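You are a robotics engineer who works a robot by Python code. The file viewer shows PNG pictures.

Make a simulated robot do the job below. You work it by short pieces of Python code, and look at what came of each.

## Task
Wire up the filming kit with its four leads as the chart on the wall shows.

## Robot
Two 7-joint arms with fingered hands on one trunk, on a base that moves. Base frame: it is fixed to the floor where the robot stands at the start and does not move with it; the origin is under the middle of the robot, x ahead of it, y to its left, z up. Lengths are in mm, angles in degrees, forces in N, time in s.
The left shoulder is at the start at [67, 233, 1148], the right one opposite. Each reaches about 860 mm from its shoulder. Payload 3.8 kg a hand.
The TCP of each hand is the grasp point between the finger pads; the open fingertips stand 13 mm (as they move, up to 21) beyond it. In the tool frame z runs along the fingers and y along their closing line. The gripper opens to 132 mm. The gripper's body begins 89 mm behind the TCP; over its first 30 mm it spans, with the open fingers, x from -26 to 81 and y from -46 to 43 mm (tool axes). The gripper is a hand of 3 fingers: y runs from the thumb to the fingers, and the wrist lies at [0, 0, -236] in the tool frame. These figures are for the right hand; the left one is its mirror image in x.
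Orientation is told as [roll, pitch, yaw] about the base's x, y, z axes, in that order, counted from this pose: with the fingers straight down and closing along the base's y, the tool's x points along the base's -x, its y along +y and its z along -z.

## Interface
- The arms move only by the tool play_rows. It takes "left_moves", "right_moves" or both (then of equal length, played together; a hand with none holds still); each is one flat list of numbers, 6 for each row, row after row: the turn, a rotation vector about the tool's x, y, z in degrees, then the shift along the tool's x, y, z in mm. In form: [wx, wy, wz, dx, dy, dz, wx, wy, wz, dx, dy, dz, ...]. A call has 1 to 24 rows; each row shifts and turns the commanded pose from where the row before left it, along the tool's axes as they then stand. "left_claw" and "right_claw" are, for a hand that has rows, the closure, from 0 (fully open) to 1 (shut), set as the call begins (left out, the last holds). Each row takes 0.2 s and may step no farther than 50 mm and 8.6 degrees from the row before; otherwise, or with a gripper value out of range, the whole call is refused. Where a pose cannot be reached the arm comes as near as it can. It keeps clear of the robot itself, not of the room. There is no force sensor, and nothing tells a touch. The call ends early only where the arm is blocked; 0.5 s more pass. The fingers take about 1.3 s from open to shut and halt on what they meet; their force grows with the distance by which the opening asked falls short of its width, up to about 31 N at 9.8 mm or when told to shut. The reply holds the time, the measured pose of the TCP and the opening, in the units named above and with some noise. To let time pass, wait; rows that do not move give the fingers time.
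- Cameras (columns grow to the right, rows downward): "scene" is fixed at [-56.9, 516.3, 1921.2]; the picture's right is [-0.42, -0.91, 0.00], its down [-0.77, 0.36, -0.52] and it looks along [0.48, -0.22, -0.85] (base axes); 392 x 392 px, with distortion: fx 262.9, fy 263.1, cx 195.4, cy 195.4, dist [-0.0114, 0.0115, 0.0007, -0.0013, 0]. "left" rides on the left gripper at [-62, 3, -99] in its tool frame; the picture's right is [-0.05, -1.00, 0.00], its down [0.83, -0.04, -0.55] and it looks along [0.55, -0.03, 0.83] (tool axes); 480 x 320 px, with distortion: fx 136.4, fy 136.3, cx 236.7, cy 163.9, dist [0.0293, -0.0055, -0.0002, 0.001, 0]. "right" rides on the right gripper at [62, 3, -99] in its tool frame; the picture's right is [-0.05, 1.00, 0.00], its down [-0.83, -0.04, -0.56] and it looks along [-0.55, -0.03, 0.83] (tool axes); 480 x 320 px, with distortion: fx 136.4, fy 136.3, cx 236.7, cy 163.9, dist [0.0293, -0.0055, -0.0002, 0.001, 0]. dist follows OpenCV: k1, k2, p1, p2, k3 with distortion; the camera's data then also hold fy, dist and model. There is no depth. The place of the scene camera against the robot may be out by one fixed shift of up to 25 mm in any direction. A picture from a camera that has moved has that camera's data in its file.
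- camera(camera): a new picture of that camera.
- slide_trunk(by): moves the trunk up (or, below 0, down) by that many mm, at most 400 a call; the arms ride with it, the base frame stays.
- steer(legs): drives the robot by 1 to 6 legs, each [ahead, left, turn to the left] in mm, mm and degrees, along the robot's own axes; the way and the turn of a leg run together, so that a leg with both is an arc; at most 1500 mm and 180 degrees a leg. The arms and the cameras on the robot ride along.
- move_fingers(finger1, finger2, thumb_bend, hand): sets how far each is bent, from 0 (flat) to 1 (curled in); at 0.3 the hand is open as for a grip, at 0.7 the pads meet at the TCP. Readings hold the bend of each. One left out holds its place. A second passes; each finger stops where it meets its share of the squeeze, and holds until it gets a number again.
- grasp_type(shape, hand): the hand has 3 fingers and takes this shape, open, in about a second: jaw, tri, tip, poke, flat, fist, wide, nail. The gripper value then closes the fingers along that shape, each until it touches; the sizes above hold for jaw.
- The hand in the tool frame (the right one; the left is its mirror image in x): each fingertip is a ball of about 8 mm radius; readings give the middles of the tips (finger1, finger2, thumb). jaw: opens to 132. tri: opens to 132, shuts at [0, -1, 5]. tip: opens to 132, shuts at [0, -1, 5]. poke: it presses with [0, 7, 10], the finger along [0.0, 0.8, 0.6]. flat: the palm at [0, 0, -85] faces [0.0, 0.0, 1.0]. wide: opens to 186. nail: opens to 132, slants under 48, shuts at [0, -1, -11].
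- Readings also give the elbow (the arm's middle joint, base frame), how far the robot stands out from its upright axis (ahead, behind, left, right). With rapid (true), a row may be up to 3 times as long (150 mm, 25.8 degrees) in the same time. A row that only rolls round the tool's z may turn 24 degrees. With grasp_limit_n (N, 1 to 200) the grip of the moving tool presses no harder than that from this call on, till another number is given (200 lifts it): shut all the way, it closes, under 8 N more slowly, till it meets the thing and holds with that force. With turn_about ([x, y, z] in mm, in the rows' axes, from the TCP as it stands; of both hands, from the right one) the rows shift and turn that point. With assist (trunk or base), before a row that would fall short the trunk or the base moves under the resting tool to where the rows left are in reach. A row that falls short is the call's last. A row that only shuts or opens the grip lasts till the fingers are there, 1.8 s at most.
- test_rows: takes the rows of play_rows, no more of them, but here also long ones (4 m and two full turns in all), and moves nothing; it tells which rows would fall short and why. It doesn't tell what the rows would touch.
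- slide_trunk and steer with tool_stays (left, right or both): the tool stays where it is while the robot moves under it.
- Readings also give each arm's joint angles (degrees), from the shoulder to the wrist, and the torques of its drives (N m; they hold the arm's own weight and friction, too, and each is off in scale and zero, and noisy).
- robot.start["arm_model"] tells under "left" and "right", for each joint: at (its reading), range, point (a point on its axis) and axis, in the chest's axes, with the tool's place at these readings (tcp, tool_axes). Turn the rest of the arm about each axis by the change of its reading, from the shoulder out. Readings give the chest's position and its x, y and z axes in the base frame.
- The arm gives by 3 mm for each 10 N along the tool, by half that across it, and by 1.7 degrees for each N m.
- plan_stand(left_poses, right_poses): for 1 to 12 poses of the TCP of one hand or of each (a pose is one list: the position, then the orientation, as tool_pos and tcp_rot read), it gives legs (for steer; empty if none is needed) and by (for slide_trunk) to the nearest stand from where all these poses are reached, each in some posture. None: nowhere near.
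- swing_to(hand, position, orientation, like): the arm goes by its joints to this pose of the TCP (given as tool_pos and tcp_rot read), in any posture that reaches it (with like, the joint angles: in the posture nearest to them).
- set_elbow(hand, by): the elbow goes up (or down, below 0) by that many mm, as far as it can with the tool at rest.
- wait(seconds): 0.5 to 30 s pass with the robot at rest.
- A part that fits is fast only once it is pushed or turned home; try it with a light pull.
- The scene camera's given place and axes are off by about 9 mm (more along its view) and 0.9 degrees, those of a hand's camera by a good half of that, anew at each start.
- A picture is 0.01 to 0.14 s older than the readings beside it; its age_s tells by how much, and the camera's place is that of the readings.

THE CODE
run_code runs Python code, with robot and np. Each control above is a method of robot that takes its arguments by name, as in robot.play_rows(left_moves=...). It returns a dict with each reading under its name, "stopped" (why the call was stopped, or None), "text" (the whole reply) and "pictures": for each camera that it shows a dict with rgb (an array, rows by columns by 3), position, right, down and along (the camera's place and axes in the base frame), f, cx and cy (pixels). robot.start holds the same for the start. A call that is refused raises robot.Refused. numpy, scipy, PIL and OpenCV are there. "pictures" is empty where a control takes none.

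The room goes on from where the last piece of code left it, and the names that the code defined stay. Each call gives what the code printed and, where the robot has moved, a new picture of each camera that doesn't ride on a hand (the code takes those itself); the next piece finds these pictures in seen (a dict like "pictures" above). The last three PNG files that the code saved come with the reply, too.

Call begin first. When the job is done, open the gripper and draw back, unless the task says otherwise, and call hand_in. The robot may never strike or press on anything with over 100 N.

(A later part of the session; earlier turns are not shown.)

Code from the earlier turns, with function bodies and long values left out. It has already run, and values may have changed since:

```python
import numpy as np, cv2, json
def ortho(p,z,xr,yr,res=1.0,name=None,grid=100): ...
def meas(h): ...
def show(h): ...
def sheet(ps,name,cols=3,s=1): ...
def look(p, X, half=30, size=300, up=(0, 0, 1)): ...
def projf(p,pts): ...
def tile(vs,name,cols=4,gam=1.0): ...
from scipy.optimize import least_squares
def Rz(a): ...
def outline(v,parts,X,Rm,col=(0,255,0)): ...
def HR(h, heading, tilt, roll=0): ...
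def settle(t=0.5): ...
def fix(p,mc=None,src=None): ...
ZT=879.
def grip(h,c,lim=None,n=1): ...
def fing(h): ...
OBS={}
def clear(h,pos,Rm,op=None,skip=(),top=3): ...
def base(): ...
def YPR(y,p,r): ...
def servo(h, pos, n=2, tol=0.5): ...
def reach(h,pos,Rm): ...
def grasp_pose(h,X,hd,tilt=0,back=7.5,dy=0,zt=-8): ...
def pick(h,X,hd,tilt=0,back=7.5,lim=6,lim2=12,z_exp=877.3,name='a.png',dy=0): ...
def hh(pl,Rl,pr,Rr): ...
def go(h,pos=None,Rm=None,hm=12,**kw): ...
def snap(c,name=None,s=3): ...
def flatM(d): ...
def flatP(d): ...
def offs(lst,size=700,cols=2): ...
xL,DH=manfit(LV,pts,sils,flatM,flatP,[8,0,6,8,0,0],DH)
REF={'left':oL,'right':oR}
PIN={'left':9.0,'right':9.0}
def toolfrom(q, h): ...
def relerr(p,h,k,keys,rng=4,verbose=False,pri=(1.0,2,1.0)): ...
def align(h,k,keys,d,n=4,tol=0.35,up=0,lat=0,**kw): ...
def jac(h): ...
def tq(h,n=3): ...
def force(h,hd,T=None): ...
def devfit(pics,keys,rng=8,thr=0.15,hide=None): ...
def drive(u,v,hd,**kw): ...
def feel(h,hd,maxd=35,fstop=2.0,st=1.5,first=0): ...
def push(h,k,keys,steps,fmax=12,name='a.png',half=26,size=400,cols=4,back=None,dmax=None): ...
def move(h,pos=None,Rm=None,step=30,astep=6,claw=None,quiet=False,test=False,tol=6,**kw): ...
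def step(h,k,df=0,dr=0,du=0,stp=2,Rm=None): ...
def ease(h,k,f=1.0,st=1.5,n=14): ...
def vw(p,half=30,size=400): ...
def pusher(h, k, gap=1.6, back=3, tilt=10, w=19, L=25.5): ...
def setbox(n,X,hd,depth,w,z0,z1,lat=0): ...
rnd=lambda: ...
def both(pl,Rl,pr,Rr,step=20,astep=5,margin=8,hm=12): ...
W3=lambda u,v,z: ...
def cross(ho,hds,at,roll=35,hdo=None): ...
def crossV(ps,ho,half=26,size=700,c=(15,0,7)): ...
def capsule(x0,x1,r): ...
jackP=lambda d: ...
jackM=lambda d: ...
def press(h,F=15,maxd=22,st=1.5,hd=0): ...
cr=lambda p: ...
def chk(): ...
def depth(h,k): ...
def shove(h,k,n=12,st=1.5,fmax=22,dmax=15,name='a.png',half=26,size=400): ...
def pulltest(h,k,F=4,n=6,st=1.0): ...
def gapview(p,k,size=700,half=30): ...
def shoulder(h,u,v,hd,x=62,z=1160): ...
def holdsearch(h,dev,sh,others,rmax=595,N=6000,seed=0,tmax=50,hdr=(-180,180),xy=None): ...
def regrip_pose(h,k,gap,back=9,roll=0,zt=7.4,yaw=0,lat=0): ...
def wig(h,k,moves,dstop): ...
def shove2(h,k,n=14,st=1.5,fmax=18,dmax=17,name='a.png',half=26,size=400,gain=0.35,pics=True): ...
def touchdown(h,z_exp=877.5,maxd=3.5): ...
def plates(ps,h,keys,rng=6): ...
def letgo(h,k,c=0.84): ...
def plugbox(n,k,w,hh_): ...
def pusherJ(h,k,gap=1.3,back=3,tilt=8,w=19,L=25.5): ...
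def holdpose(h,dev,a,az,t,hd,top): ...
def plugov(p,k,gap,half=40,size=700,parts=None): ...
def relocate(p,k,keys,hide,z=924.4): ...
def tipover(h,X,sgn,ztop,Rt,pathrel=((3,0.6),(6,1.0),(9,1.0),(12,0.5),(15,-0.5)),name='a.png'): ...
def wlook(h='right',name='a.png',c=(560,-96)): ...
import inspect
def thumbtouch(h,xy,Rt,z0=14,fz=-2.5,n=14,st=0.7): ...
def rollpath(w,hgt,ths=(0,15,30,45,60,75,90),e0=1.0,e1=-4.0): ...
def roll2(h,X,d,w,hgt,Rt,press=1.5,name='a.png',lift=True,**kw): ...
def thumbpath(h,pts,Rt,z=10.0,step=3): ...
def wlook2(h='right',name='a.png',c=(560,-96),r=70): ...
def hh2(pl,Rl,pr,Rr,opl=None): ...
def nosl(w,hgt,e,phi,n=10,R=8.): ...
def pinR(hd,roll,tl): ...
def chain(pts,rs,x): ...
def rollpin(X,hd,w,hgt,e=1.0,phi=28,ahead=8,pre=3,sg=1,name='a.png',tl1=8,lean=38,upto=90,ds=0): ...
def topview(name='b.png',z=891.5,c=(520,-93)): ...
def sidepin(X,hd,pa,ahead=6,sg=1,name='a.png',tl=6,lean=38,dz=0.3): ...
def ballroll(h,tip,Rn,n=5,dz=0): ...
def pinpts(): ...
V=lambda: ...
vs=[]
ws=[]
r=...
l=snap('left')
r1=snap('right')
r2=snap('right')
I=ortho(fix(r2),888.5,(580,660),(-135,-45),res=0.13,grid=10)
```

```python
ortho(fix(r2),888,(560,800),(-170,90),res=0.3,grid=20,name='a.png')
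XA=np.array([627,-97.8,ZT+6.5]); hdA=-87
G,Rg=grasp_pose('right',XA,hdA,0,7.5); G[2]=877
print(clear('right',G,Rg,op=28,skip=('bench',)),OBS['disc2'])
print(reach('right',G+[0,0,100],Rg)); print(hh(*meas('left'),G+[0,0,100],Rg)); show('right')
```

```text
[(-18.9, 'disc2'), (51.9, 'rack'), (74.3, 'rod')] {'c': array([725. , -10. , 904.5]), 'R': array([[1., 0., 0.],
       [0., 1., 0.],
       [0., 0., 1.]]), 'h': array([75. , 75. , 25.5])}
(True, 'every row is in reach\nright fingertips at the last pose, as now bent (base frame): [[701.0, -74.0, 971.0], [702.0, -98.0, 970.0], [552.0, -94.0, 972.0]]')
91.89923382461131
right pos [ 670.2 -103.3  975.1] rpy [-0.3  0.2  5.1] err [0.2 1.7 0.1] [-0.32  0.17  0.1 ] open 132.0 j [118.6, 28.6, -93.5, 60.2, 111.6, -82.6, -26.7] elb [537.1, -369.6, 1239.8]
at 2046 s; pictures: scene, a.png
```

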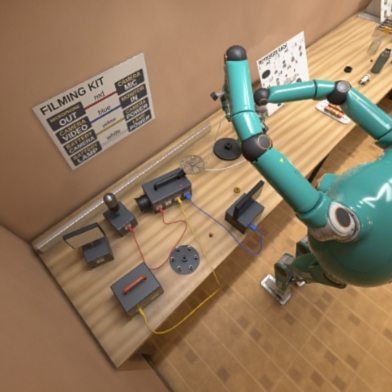

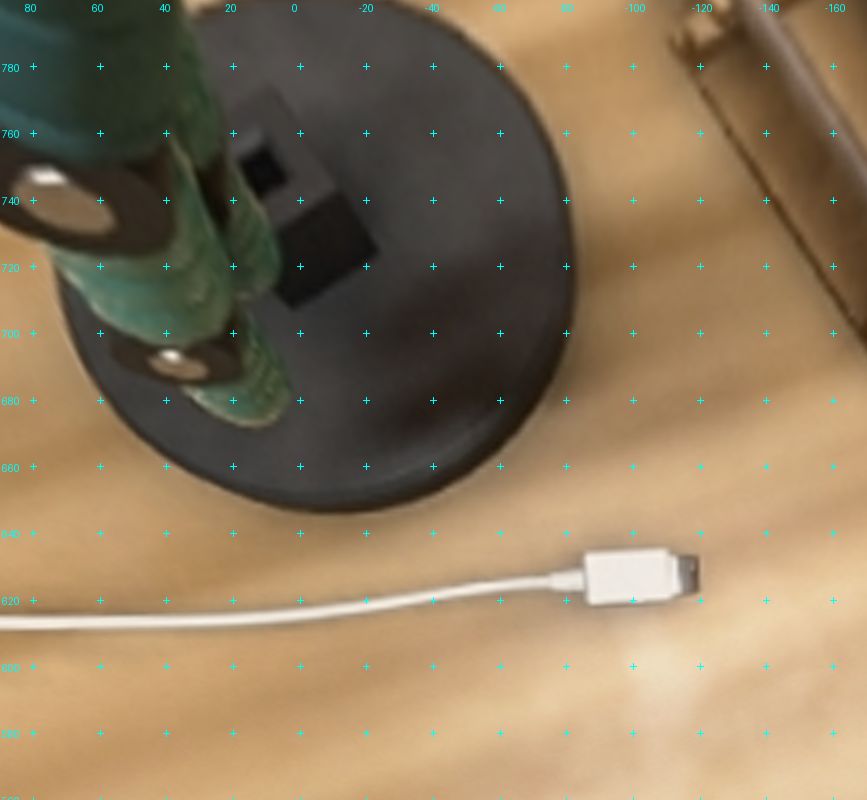

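```python
OBS['disc2']=dict(c=np.array([724,-7,885.]),R=Rz(45),h=np.array([70,70,7.])); OBS['disc2b']=dict(c=np.array([724,-7,885.]),R=np.eye(3),h=np.array([76,40,7.])); OBS['disc2c']=dict(c=np.array([728,-4,900.]),R=np.eye(3),h=np.array([25,25,22.]))
OBS['disc2']['h']=np.array([76,40,7.]); OBS['disc2d']=dict(c=np.array([724,-7,885.]),R=Rz(90),h=np.array([76,40,7.])); OBS['disc2e']=dict(c=np.array([724,-7,885.]),R=Rz(135),h=np.array([76,40,7.]))
go('left',[612,70,1200],HR('left',-90,0),step=8,quiet=True)
thumbpath('right',[(648,-92),(640,-92),(614,-92),(618,-92)],HR('right',30,0,4),z=9.8,step=2.5)
go('right',[590,-105,935],HR('right',5,35,0),quiet=True,margin=5); settle(); r1=snap('right')
go('right',[655,-105,975],HR('right',5,0,0),quiet=True,margin=5); settle(); r2=snap('right'); print(chk())
I=ortho(fix(r2),888.5,(560,640),(-135,-45),res=0.13,grid=10)
tile([np.asarray(I),look(fix(r1),[598,-90,886],45,I.width)['rgb'][:I.height]],'a.png',2)
```

```text
{'left': (133, 'screen'), 'right': (164, 'sign')}
at 2062 s; pictures: scene, a.png
```

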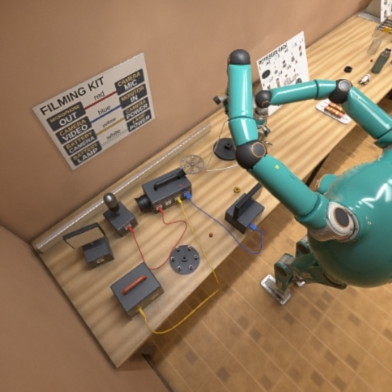

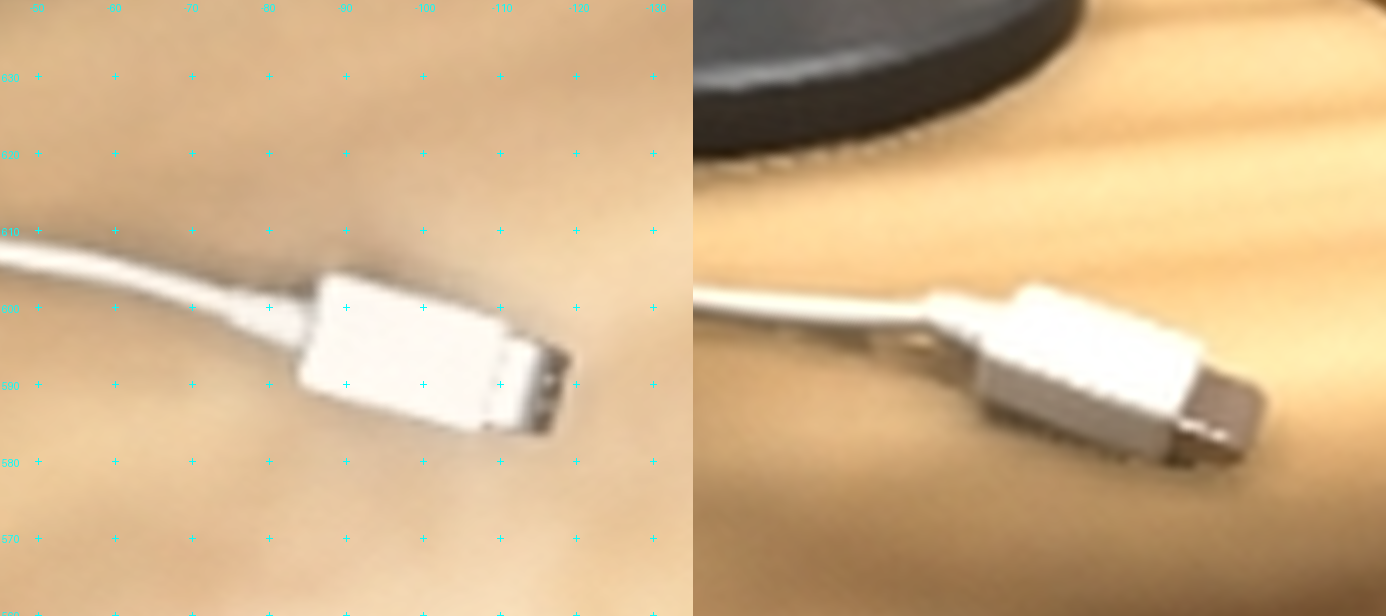

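```python
h='right'; XA=np.array([594.3,-97,ZT+6]); hdA=-104.5
grip(h,0.78)
G,Rg=grasp_pose(h,XA,hdA,0,7.8); G[2]=877
print(clear(h,G,Rg,op=30,skip=('bench',)))
go(h,[590,-130,975],HR(h,-50,0),quiet=True); go(h,G+[0,0,60],Rg,margin=3); print(chk()); settle(); p1=snap(h)
go(h,G+[0,0,18],Rg,step=8,margin=3,quiet=True); servo(h,G+[0,0,18]); settle(); p2=snap(h); fing(h)
tile([np.asarray(ortho(fix(q),890,(565,625),(-125,-55),res=0.11,grid=10)) for q in (p1,p2)],'a.png',2)
```

```text
[(29.2, 'disc2'), (29.7, 'disc2d'), (32.9, 'disc2b')]
right pos [597.9 -89.  936.2] rpy [   0.1   -0.3 -104.5] err [ 1.65  0.45 -0.8 ] [-0.32 -0.02  0.  ] open 30.4 j [129.9, 28.4, -109.0, 78.9, 122.0, -66.6, 94.5] elb [524.4, -356.3, 1274.9]
{'left': (128, 'screen'), 'right': (199, 'sign')}
right nail open 30.4 bend [0.66, 0.66, 0.51] tips [[11.8, 22.5, -10.8], [-12.0, 23.0, -11.0], [-0.2, -23.5, -11.5]]
at 2073 s; pictures: scene, a.png
```

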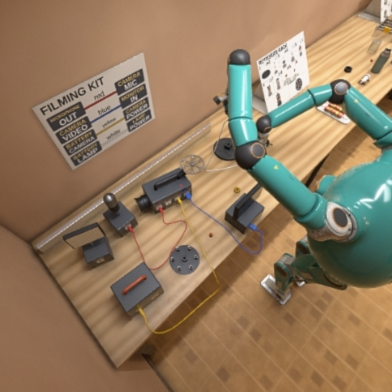

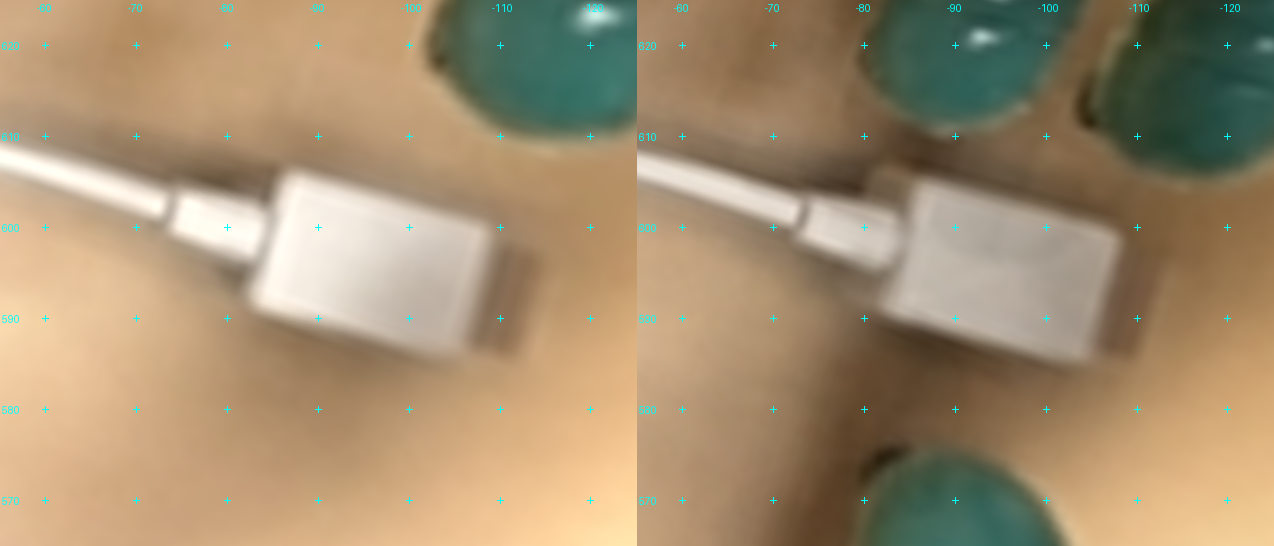

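```python
c=pick('right',np.array([595.3,-95.9,ZT+6]),-105,back=7.3,z_exp=876.5); fing('left')
```

```text
[(880.5, 878.7, -0.3), (879.5, 877.0, -0.8), (878.5, 875.9, -1.1), (877.5, 875.7, -3.0), (876.5, 875.5, -2.8), (875.5, 878.1, -5.7)]
right nail open 9.6 bend [0.74, 0.72, 0.56] tips [[12.4, 7.9, -10.6], [-11.8, 12.2, -11.4], [-0.6, -16.1, -11.7]]
right nail open 9.0 bend [0.74, 0.73, 0.56] tips [[12.4, 7.9, -10.6], [-12.3, 12.1, -10.8], [-0.4, -14.9, -13.1]]
right nail open 8.7 bend [0.74, 0.73, 0.56] tips [[12.4, 7.9, -10.6], [-12.3, 12.1, -10.8], [-0.1, -15.1, -12.0]]
left nail open 9.1 bend [0.73, 0.72, 0.88] tips [[-11.9, 11.9, -11.8], [12.7, 13.3, -12.1], [0.8, -10.7, -12.9]]
at 2086 s; pictures: scene, a.png
```

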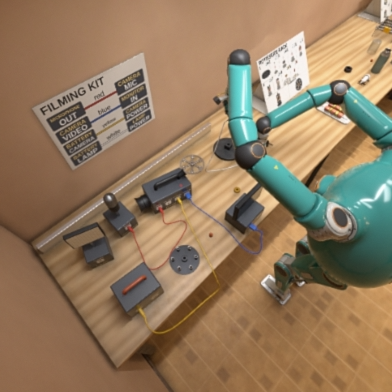

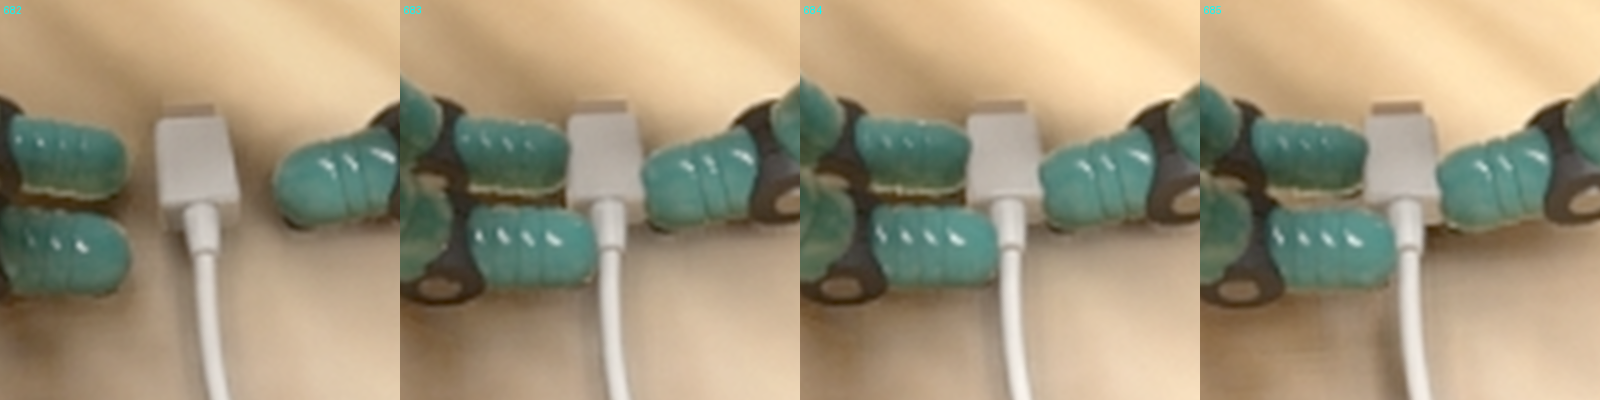

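```python
go('right',[585,-110,1050],HR('right',-90,0),step=10,quiet=True)
both(W3(450,-130,1230),HR('left',-40,0),W3(450,-370,1180),HR('right',-30,0),step=12,astep=4); print(chk())
drive(-30,-281.5,20)
both(W3(380,-150,1230),HR('left',20,0),W3(380,-410,1230),HR('right',20,0),step=12,astep=4); print(chk()); settle(1); fing('left'); fing('right')
l=snap('left'); r=snap('right'); sheet([l,r],'a.png',2,1.5)
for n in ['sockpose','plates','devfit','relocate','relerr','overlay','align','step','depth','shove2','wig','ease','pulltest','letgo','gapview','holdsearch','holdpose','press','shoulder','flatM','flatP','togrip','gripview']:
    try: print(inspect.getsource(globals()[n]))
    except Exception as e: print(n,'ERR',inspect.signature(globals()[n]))
```

```text
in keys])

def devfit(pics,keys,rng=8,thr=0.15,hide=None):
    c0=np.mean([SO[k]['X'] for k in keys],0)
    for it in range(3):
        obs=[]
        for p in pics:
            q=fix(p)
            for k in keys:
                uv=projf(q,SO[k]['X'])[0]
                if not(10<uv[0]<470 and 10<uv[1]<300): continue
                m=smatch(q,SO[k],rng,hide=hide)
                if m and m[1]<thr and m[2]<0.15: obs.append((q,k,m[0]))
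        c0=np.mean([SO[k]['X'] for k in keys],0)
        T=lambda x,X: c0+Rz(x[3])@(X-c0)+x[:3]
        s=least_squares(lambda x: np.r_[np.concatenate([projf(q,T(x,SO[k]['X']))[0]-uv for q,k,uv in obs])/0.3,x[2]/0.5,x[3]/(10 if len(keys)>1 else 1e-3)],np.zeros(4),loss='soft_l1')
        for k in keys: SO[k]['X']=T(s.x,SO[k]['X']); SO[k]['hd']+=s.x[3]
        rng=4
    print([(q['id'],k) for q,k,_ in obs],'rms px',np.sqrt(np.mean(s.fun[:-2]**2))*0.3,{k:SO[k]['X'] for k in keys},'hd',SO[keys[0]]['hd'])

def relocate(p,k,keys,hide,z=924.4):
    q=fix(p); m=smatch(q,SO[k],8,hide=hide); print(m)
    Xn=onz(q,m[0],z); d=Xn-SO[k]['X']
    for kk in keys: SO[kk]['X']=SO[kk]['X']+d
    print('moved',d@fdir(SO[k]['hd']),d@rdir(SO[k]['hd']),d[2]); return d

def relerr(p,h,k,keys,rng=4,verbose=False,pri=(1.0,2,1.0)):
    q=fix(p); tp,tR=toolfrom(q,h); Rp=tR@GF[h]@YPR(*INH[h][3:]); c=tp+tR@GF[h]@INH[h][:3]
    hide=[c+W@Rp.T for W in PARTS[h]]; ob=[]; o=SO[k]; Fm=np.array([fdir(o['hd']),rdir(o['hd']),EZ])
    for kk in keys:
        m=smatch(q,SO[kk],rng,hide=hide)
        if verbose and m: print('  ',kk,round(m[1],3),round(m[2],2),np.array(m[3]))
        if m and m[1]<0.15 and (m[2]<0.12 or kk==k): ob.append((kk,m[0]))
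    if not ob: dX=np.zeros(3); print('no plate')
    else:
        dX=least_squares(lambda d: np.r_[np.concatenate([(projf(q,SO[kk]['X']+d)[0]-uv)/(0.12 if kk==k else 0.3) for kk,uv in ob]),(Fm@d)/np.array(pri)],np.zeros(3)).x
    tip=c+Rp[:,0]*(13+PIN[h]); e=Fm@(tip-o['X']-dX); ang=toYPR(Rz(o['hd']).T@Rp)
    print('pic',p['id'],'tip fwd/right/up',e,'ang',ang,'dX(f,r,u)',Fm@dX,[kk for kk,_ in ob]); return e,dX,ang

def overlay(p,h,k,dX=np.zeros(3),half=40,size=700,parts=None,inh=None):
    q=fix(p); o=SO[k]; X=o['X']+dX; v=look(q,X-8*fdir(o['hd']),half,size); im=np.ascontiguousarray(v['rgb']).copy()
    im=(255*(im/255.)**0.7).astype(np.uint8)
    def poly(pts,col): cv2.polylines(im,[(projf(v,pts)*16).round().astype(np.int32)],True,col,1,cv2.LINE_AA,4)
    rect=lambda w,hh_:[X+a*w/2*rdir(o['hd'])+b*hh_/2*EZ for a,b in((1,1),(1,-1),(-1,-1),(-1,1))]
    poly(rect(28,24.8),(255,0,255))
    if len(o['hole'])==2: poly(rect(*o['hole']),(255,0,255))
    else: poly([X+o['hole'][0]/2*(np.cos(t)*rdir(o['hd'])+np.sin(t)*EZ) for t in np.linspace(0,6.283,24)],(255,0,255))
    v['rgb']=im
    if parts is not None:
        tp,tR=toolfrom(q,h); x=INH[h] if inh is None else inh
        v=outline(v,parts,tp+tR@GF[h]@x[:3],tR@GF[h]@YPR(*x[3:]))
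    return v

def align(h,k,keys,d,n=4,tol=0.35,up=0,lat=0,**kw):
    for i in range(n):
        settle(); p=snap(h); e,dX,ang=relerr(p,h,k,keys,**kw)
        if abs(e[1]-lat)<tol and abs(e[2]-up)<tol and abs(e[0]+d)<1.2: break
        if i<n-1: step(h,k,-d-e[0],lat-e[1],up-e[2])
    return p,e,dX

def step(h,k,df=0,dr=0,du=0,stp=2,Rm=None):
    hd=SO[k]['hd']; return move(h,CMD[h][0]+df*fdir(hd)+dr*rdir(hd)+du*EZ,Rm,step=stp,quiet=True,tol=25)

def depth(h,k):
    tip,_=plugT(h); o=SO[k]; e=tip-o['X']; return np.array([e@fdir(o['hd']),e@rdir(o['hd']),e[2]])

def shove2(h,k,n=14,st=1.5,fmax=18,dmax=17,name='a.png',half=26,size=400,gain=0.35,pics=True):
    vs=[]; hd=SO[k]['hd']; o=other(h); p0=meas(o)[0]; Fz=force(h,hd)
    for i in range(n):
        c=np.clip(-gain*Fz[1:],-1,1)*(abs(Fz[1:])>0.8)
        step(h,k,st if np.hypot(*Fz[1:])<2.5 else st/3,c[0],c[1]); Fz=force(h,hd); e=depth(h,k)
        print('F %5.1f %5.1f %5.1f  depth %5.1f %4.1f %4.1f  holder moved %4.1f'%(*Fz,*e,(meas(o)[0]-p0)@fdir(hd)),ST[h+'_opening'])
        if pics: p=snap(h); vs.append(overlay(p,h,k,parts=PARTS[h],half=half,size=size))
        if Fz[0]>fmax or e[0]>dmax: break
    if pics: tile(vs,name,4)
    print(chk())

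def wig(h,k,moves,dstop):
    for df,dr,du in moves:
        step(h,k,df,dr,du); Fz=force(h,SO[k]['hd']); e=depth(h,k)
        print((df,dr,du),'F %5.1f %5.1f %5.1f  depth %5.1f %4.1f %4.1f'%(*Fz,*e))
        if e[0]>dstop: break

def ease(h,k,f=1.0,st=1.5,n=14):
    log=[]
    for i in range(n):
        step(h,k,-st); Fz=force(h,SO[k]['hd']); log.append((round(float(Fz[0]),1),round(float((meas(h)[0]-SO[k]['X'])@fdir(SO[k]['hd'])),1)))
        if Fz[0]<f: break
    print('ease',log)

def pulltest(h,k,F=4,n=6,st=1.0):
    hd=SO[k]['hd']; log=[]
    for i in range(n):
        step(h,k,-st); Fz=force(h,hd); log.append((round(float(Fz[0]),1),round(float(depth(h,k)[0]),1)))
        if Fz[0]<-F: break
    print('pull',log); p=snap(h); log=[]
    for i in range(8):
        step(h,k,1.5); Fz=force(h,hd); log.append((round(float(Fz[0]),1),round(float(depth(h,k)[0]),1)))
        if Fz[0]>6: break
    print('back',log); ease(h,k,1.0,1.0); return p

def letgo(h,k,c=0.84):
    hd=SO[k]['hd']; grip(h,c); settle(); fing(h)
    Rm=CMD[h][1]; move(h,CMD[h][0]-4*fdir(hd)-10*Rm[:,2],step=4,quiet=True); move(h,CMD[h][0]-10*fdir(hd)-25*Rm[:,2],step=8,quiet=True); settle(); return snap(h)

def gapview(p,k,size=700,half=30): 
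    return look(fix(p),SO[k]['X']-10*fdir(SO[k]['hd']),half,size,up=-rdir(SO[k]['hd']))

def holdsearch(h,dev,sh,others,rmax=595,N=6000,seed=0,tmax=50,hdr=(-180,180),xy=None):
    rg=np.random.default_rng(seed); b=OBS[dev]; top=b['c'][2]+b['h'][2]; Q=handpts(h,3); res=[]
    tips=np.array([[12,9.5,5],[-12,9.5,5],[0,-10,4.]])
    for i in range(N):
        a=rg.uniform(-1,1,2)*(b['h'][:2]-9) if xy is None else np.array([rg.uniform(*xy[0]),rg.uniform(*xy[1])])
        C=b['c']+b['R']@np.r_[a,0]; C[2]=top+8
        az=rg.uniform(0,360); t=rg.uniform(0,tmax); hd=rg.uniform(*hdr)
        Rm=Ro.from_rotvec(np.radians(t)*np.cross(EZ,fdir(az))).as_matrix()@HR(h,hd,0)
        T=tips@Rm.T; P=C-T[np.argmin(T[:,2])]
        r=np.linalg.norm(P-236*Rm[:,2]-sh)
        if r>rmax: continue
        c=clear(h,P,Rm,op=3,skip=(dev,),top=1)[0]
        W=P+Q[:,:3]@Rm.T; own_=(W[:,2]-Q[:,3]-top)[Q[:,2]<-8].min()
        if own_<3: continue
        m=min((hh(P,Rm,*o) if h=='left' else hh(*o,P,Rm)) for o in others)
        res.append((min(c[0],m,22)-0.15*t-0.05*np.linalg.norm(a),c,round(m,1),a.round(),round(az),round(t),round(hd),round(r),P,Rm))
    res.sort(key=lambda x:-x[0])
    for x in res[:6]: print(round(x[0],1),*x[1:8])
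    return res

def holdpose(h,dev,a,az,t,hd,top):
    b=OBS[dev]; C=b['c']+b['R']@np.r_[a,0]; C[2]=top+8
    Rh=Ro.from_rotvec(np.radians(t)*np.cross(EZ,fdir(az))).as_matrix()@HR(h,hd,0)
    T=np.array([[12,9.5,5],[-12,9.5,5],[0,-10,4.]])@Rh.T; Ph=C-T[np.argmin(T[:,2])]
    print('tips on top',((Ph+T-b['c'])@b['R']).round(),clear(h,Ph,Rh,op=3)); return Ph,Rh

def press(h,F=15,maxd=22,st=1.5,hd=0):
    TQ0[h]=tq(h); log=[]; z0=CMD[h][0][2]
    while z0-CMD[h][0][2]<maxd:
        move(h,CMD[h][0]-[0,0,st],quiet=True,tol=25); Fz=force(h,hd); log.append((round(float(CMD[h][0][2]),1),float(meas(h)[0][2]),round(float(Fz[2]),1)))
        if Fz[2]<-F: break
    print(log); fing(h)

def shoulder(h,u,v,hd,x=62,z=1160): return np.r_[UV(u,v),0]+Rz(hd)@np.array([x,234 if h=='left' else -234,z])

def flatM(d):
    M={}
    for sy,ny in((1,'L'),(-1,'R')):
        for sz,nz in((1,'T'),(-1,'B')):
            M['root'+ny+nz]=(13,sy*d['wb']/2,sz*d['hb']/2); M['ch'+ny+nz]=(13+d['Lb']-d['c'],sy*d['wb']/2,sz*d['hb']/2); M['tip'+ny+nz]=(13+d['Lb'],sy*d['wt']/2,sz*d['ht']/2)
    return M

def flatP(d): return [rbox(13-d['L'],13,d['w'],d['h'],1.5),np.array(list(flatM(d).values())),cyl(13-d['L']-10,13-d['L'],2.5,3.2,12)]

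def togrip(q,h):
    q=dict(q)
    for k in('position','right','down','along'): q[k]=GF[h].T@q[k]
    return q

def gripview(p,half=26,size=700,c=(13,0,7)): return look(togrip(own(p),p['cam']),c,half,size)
at 2101 s; pictures: scene, a.png
```

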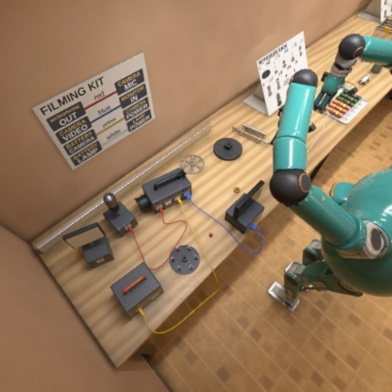

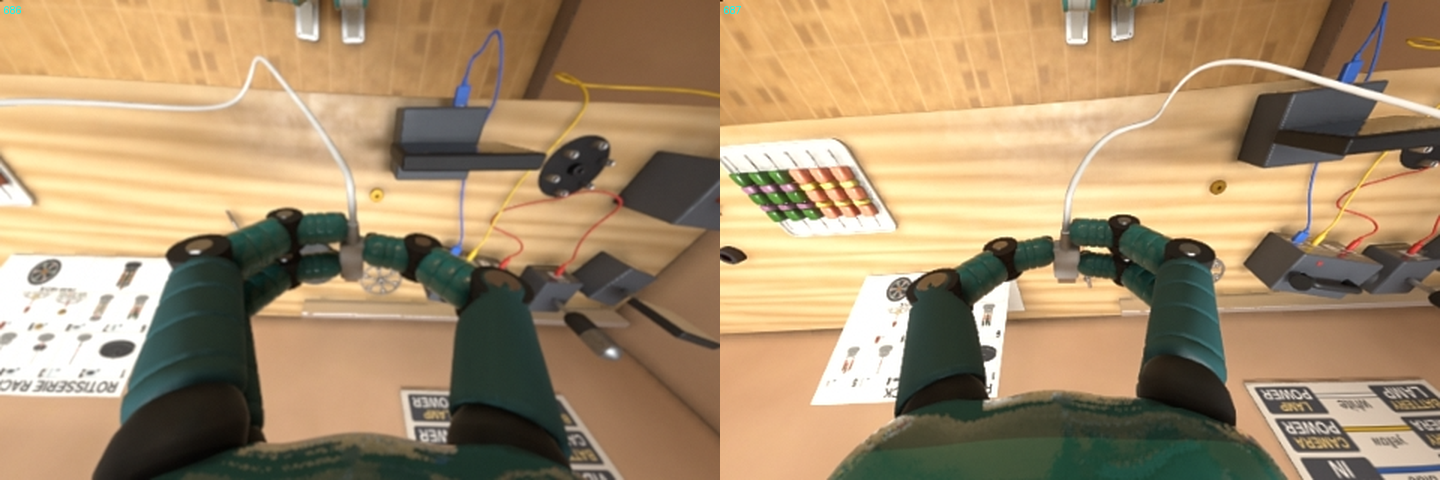

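```python
bu,bv=(Rz(-20)@np.r_[base()[:2],0])[:2]; print(bu,bv)
CL=cross('left',(-40,-90),W3(bu+400,bv+90,1230)); VL=crossV(CL,'left',half=24,size=700); tile(VL,'a.png',2,gam=0.8)
CR=cross('right',(80,130),W3(bu+400,bv-90,1230)); VR=crossV(CR,'right',half=24,size=700); tile(VR,'b.png',2,gam=0.8)
fing('left'); fing('right'); print(DH,PIN,REF.keys())
```

```text
-28.9939178231537 -279.6483554917929
left nail open 8.9 bend [0.73, 0.72, 0.88] tips [[-11.9, 11.9, -11.8], [12.7, 13.3, -12.1], [0.8, -10.7, -12.9]]
right nail open 8.7 bend [0.74, 0.73, 0.56] tips [[12.4, 7.9, -10.6], [-12.3, 12.1, -10.8], [-0.1, -15.1, -12.0]]
{'L': 25.5, 'w': 19, 'h': 10, 'Lb': 9, 'wb': 13.8, 'hb': 4.45, 'c': np.float64(1.8055745162316492), 'wt': np.float64(12.904198079700997), 'ht': np.float64(2.107270479735218)} {'left': 9.7, 'right': 9.7} dict_keys(['left', 'right'])
at 2130 s; pictures: scene, a.png, b.png
```

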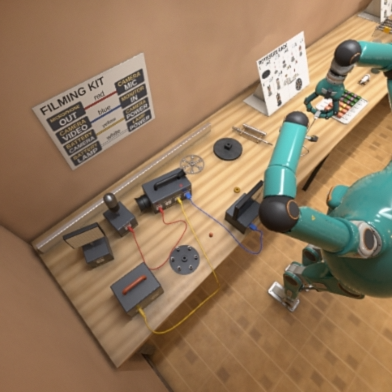

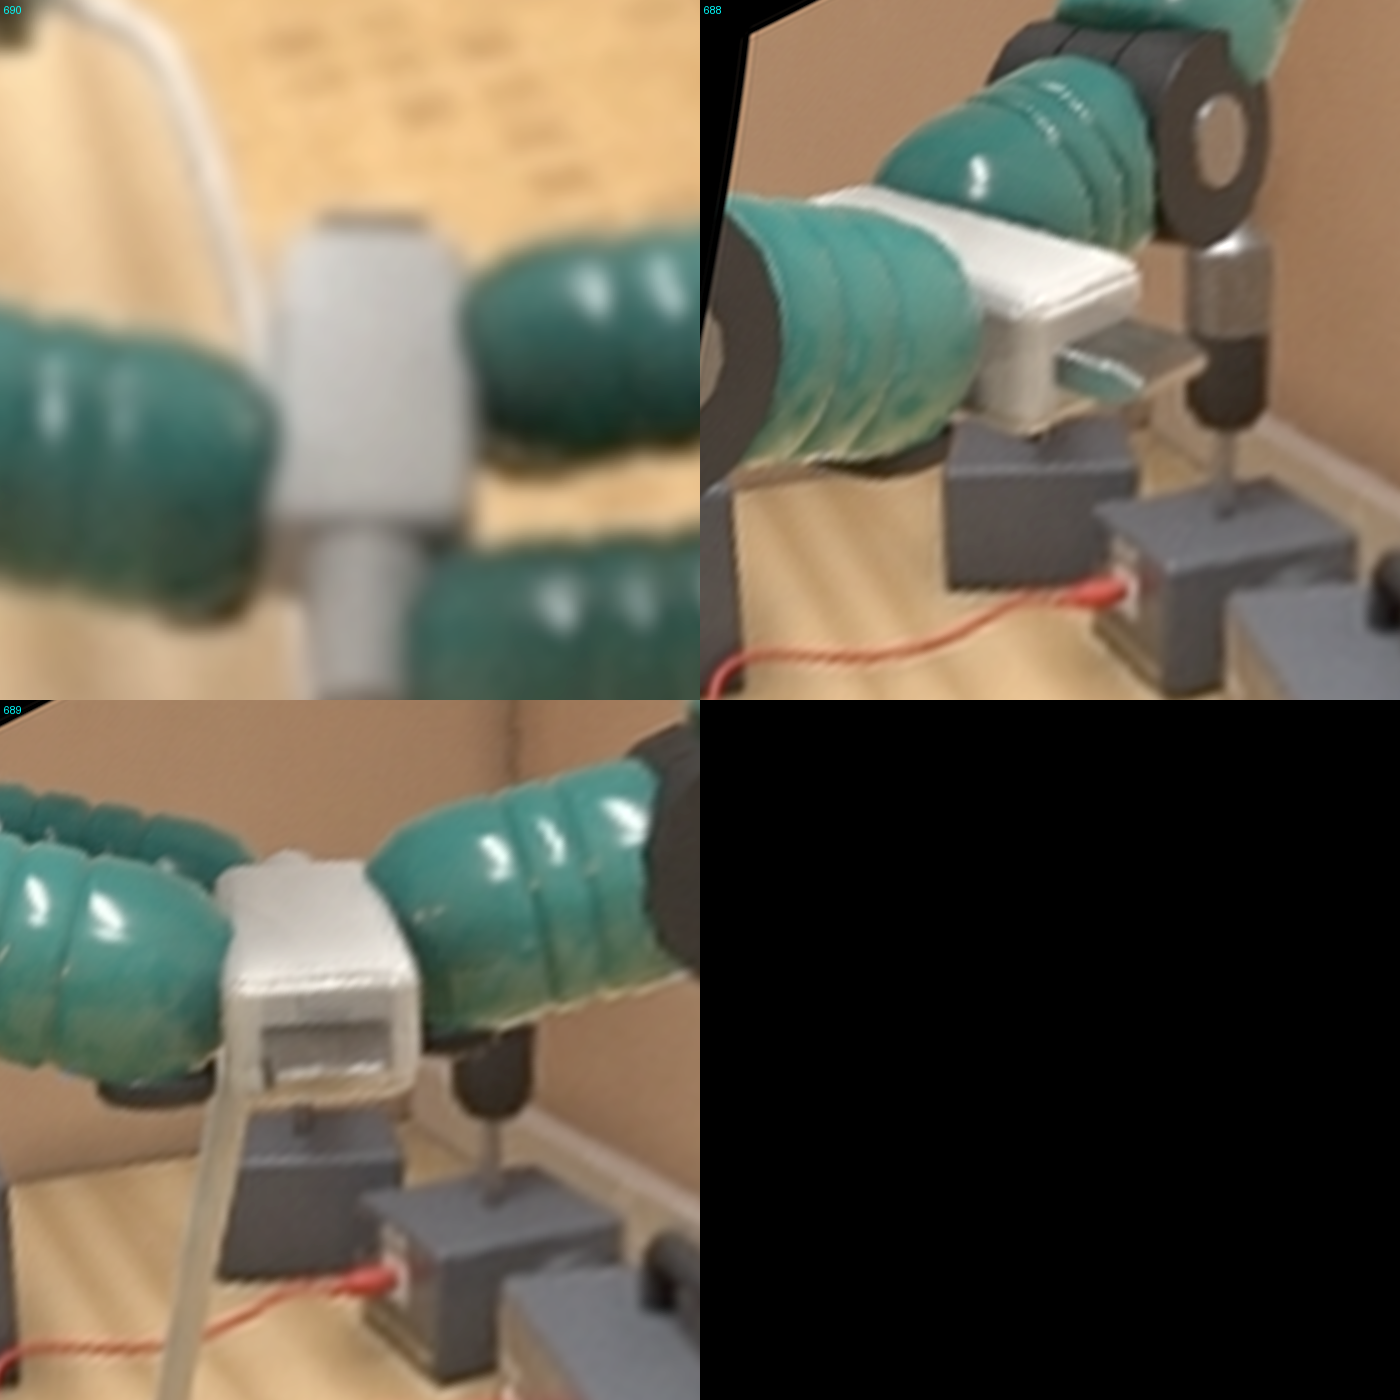

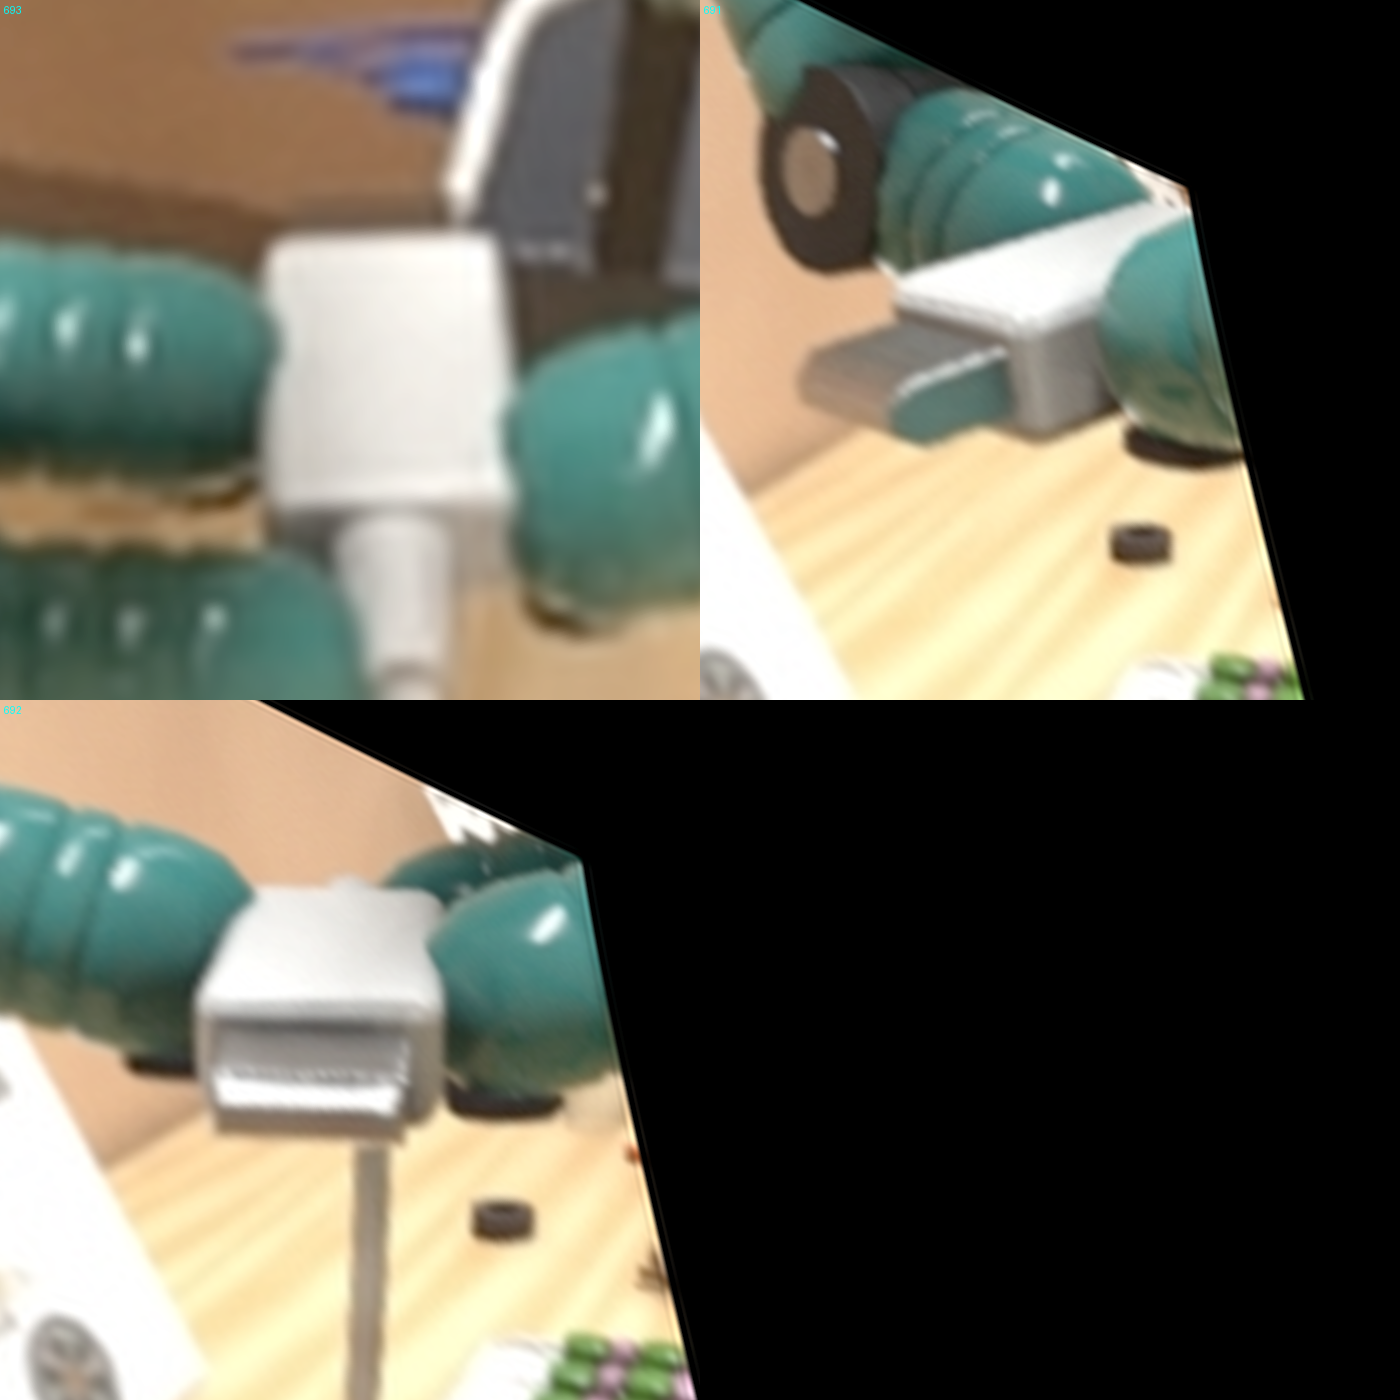

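```python
def sdh(uv,p):
    hull=cv2.convexHull(uv.astype(np.float32),returnPoints=False).ravel(); P=uv[hull]; c=P.mean(0); best=-1e9
    for a,b in zip(P,np.roll(P,-1,0)):
        e=b-a; L=np.linalg.norm(e)
        if L<1e-6: continue
        n=np.array([e[1],-e[0]])/L
        if n@(a-c)<0: n=-n
        best=max(best,n@(np.array(p)-a))
    return best
def fit3(V,pts,sils,x0,dims,sd,name,sh=1.0,prior=(5,5,1.5,15,15,15),size=700,half=24,gam=0.8):
    ks=list(sd); res=2*half/size; nv=len(V)
    def unp(y): d=dict(dims); d.update({k:dims[k]+y[6+i] for i,k in enumerate(ks)}); return np.array(x0)+y[:6],d,np.r_[0,0,y[6+len(ks):]].reshape(nv,2)
    def f(y):
        x,d,s=unp(y); Rm=YPR(*x[3:]); M=flatM(d); Pp=flatP(d); r=[]
        for i,nm,u,v in pts: r+=list((projf(V[i],x[:3]+Rm@np.array(M[nm]))[0]+s[i]/res-[u,v])*res/0.2)
        for i,k,u,v in sils: r.append(sdh(projf(V[i],x[:3]+Pp[k]@Rm.T)+s[i]/res,(u,v))*res/0.2)
        return np.r_[r,y[:6]/np.array(prior),y[6:6+len(ks)]/np.array([sd[k] for k in ks]),y[6+len(ks):]/sh]
    S=least_squares(f,np.zeros(6+len(ks)+2*(nv-1)),loss='soft_l1',diff_step=None,x_scale=1.0,jac='3-point'); x,d,s=unp(S.x)
    cov=np.linalg.inv(S.jac.T@S.jac); print('x',x,'+-',np.sqrt(np.diag(cov))[:6]); print({k:round(float(v),2) for k,v in d.items()},'shifts',s.tolist()); print('res',np.round(S.fun[:2*len(pts)+len(sils)]*0.2,2))
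    out=[]
    for i,v in enumerate(V):
        w=dict(v); w['cx']=v['cx']+s[i,0]/res; w['cy']=v['cy']+s[i,1]/res; w['rgb']=(255*(v['rgb']/255.)**gam).astype(np.uint8); out.append(outline(w,flatP(d),x[:3],YPR(*x[3:])))
    tile(out,name,2); return x,d
DC=dict(L=25.5,w=12.3,h=9,Lb=6.6,wb=8.3,hb=2.4,c=1.0,wt=7.6,ht=1.2)
SD=dict(L=0.7,w=0.5,h=0.5,Lb=0.5,wb=0.2,hb=0.2,c=0.4,wt=0.4,ht=0.4)
pts=offs([(1,'rootRT',1058,348),(1,'rootRB',1057,383),(1,'rootLT',1128,320),(1,'chRT',1130,367),(1,'chLT',1196,343),(1,'chRB',1122,401),(2,'rootRT',263,1023),(2,'rootLT',388,1020),(2,'chRT',268,1066),(2,'chLT',388,1063)])
sils=offs([(0,0,280,300),(0,0,272,490),(0,0,462,280),(0,0,472,480),(0,0,370,231),(0,1,340,212),(0,1,410,213),(1,0,950,205),(1,0,1100,249),(1,0,1139,285),(1,0,1090,420),(1,0,990,417),(1,1,1207,360),(2,0,222,1010),(2,0,221,1060),(2,0,419,1000),(2,0,418,1060),(2,0,320,1106),(2,0,330,861)])
xC,DC2=fit3(VL,pts,sils,[8,-1,7.5,0,0,0],DC,SD,'a.png')
DA=dict(L=25.5,w=14.5,h=9,Lb=9,wb=12,hb=4.5,c=1.6,wt=11,ht=2.1)
pts=offs([(1,'rootLT',1005,345),(1,'rootLB',1010,412),(1,'rootRT',897,318),(1,'chLT',905,382),(1,'chRT',812,352),(1,'chLB',922,446),(2,'rootRT',216,1020),(2,'rootLT',408,1024),(2,'chRB',216,1132),(2,'chLB',402,1140)])
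sils=offs([(0,0,264,280),(0,0,265,470),(0,0,503,270),(0,0,516,400),(0,0,380,233),(0,1,310,203),(0,1,420,203),(1,0,950,262),(1,0,1100,214),(1,0,894,305),(1,0,1090,420),(1,0,1020,435),(1,1,799,385),(1,1,860,427),(2,0,197,1020),(2,0,198,1060),(2,0,444,1040),(2,0,443,1080),(2,0,300,887),(2,0,400,890),(2,0,222,940)])
xA,DA2=fit3(VR,pts,sils,[8,-3,8.5,0,5,0],DA,SD,'b.png')
```

```text
x [ 7.78 -1.82  9.58  1.76  6.88 -1.42] +- [0.6  0.14 0.67 0.56 0.75 1.28]
{'L': 25.43, 'w': 12.25, 'h': 10.24, 'Lb': 6.46, 'wb': 8.14, 'hb': 2.37, 'c': 1.14, 'wt': 7.6, 'ht': 1.23} shifts [[0.0, 0.0], [-0.8058980346779987, -0.33028688370005194], [-0.6184637188377715, -1.0153594532535548]]
res [ 0.1  -0.22 -0.12 -0.23  0.05  0.02 -0.05  0.12  0.01 -0.06  0.16  0.22 -0.02  0.33 -0.01  0.49 -0.02 -0.32  0.75 -0.18 -0.01 -0.3  -0.14 -0.12  0.01  0.07
 -0.04  0.06  0.13 -0.07  0.73 -0.14 -0.   -0.01  0.38  0.15  0.32 -0.03 -0.02]
x [ 7.92 -1.99  9.06 -4.11  9.79 -0.5 ] +- [0.57 0.17 0.59 0.62 0.65 0.73]
{'L': 23.81, 'w': 16.1, 'h': 9.31, 'Lb': 8.88, 'wb': 11.87, 'hb': 4.49, 'c': 1.57, 'wt': 10.97, 'ht': 2.1} shifts [[0.0, 0.0], [-0.3502566079523413, 0.39820417620161375], [0.7951367898480732, -1.005810730911712]]
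res [-0.13  0.06  0.16 -0.08  0.11  0.02  0.4  -0.11 -0.14 -0.22 -0.02  0.11  0.64  0.14  0.02  0.15 -0.35  0.1   0.06 -0.1   0.22 -0.26  0.08 -0.1   0.67 -0.08
 -0.21  0.13  0.05 -0.34  0.02 -0.08 -0.03  0.12  0.    0.05  0.07  0.14 -0.08 -0.17  0.01]
at 2130 s; pictures: a.png, b.png
```

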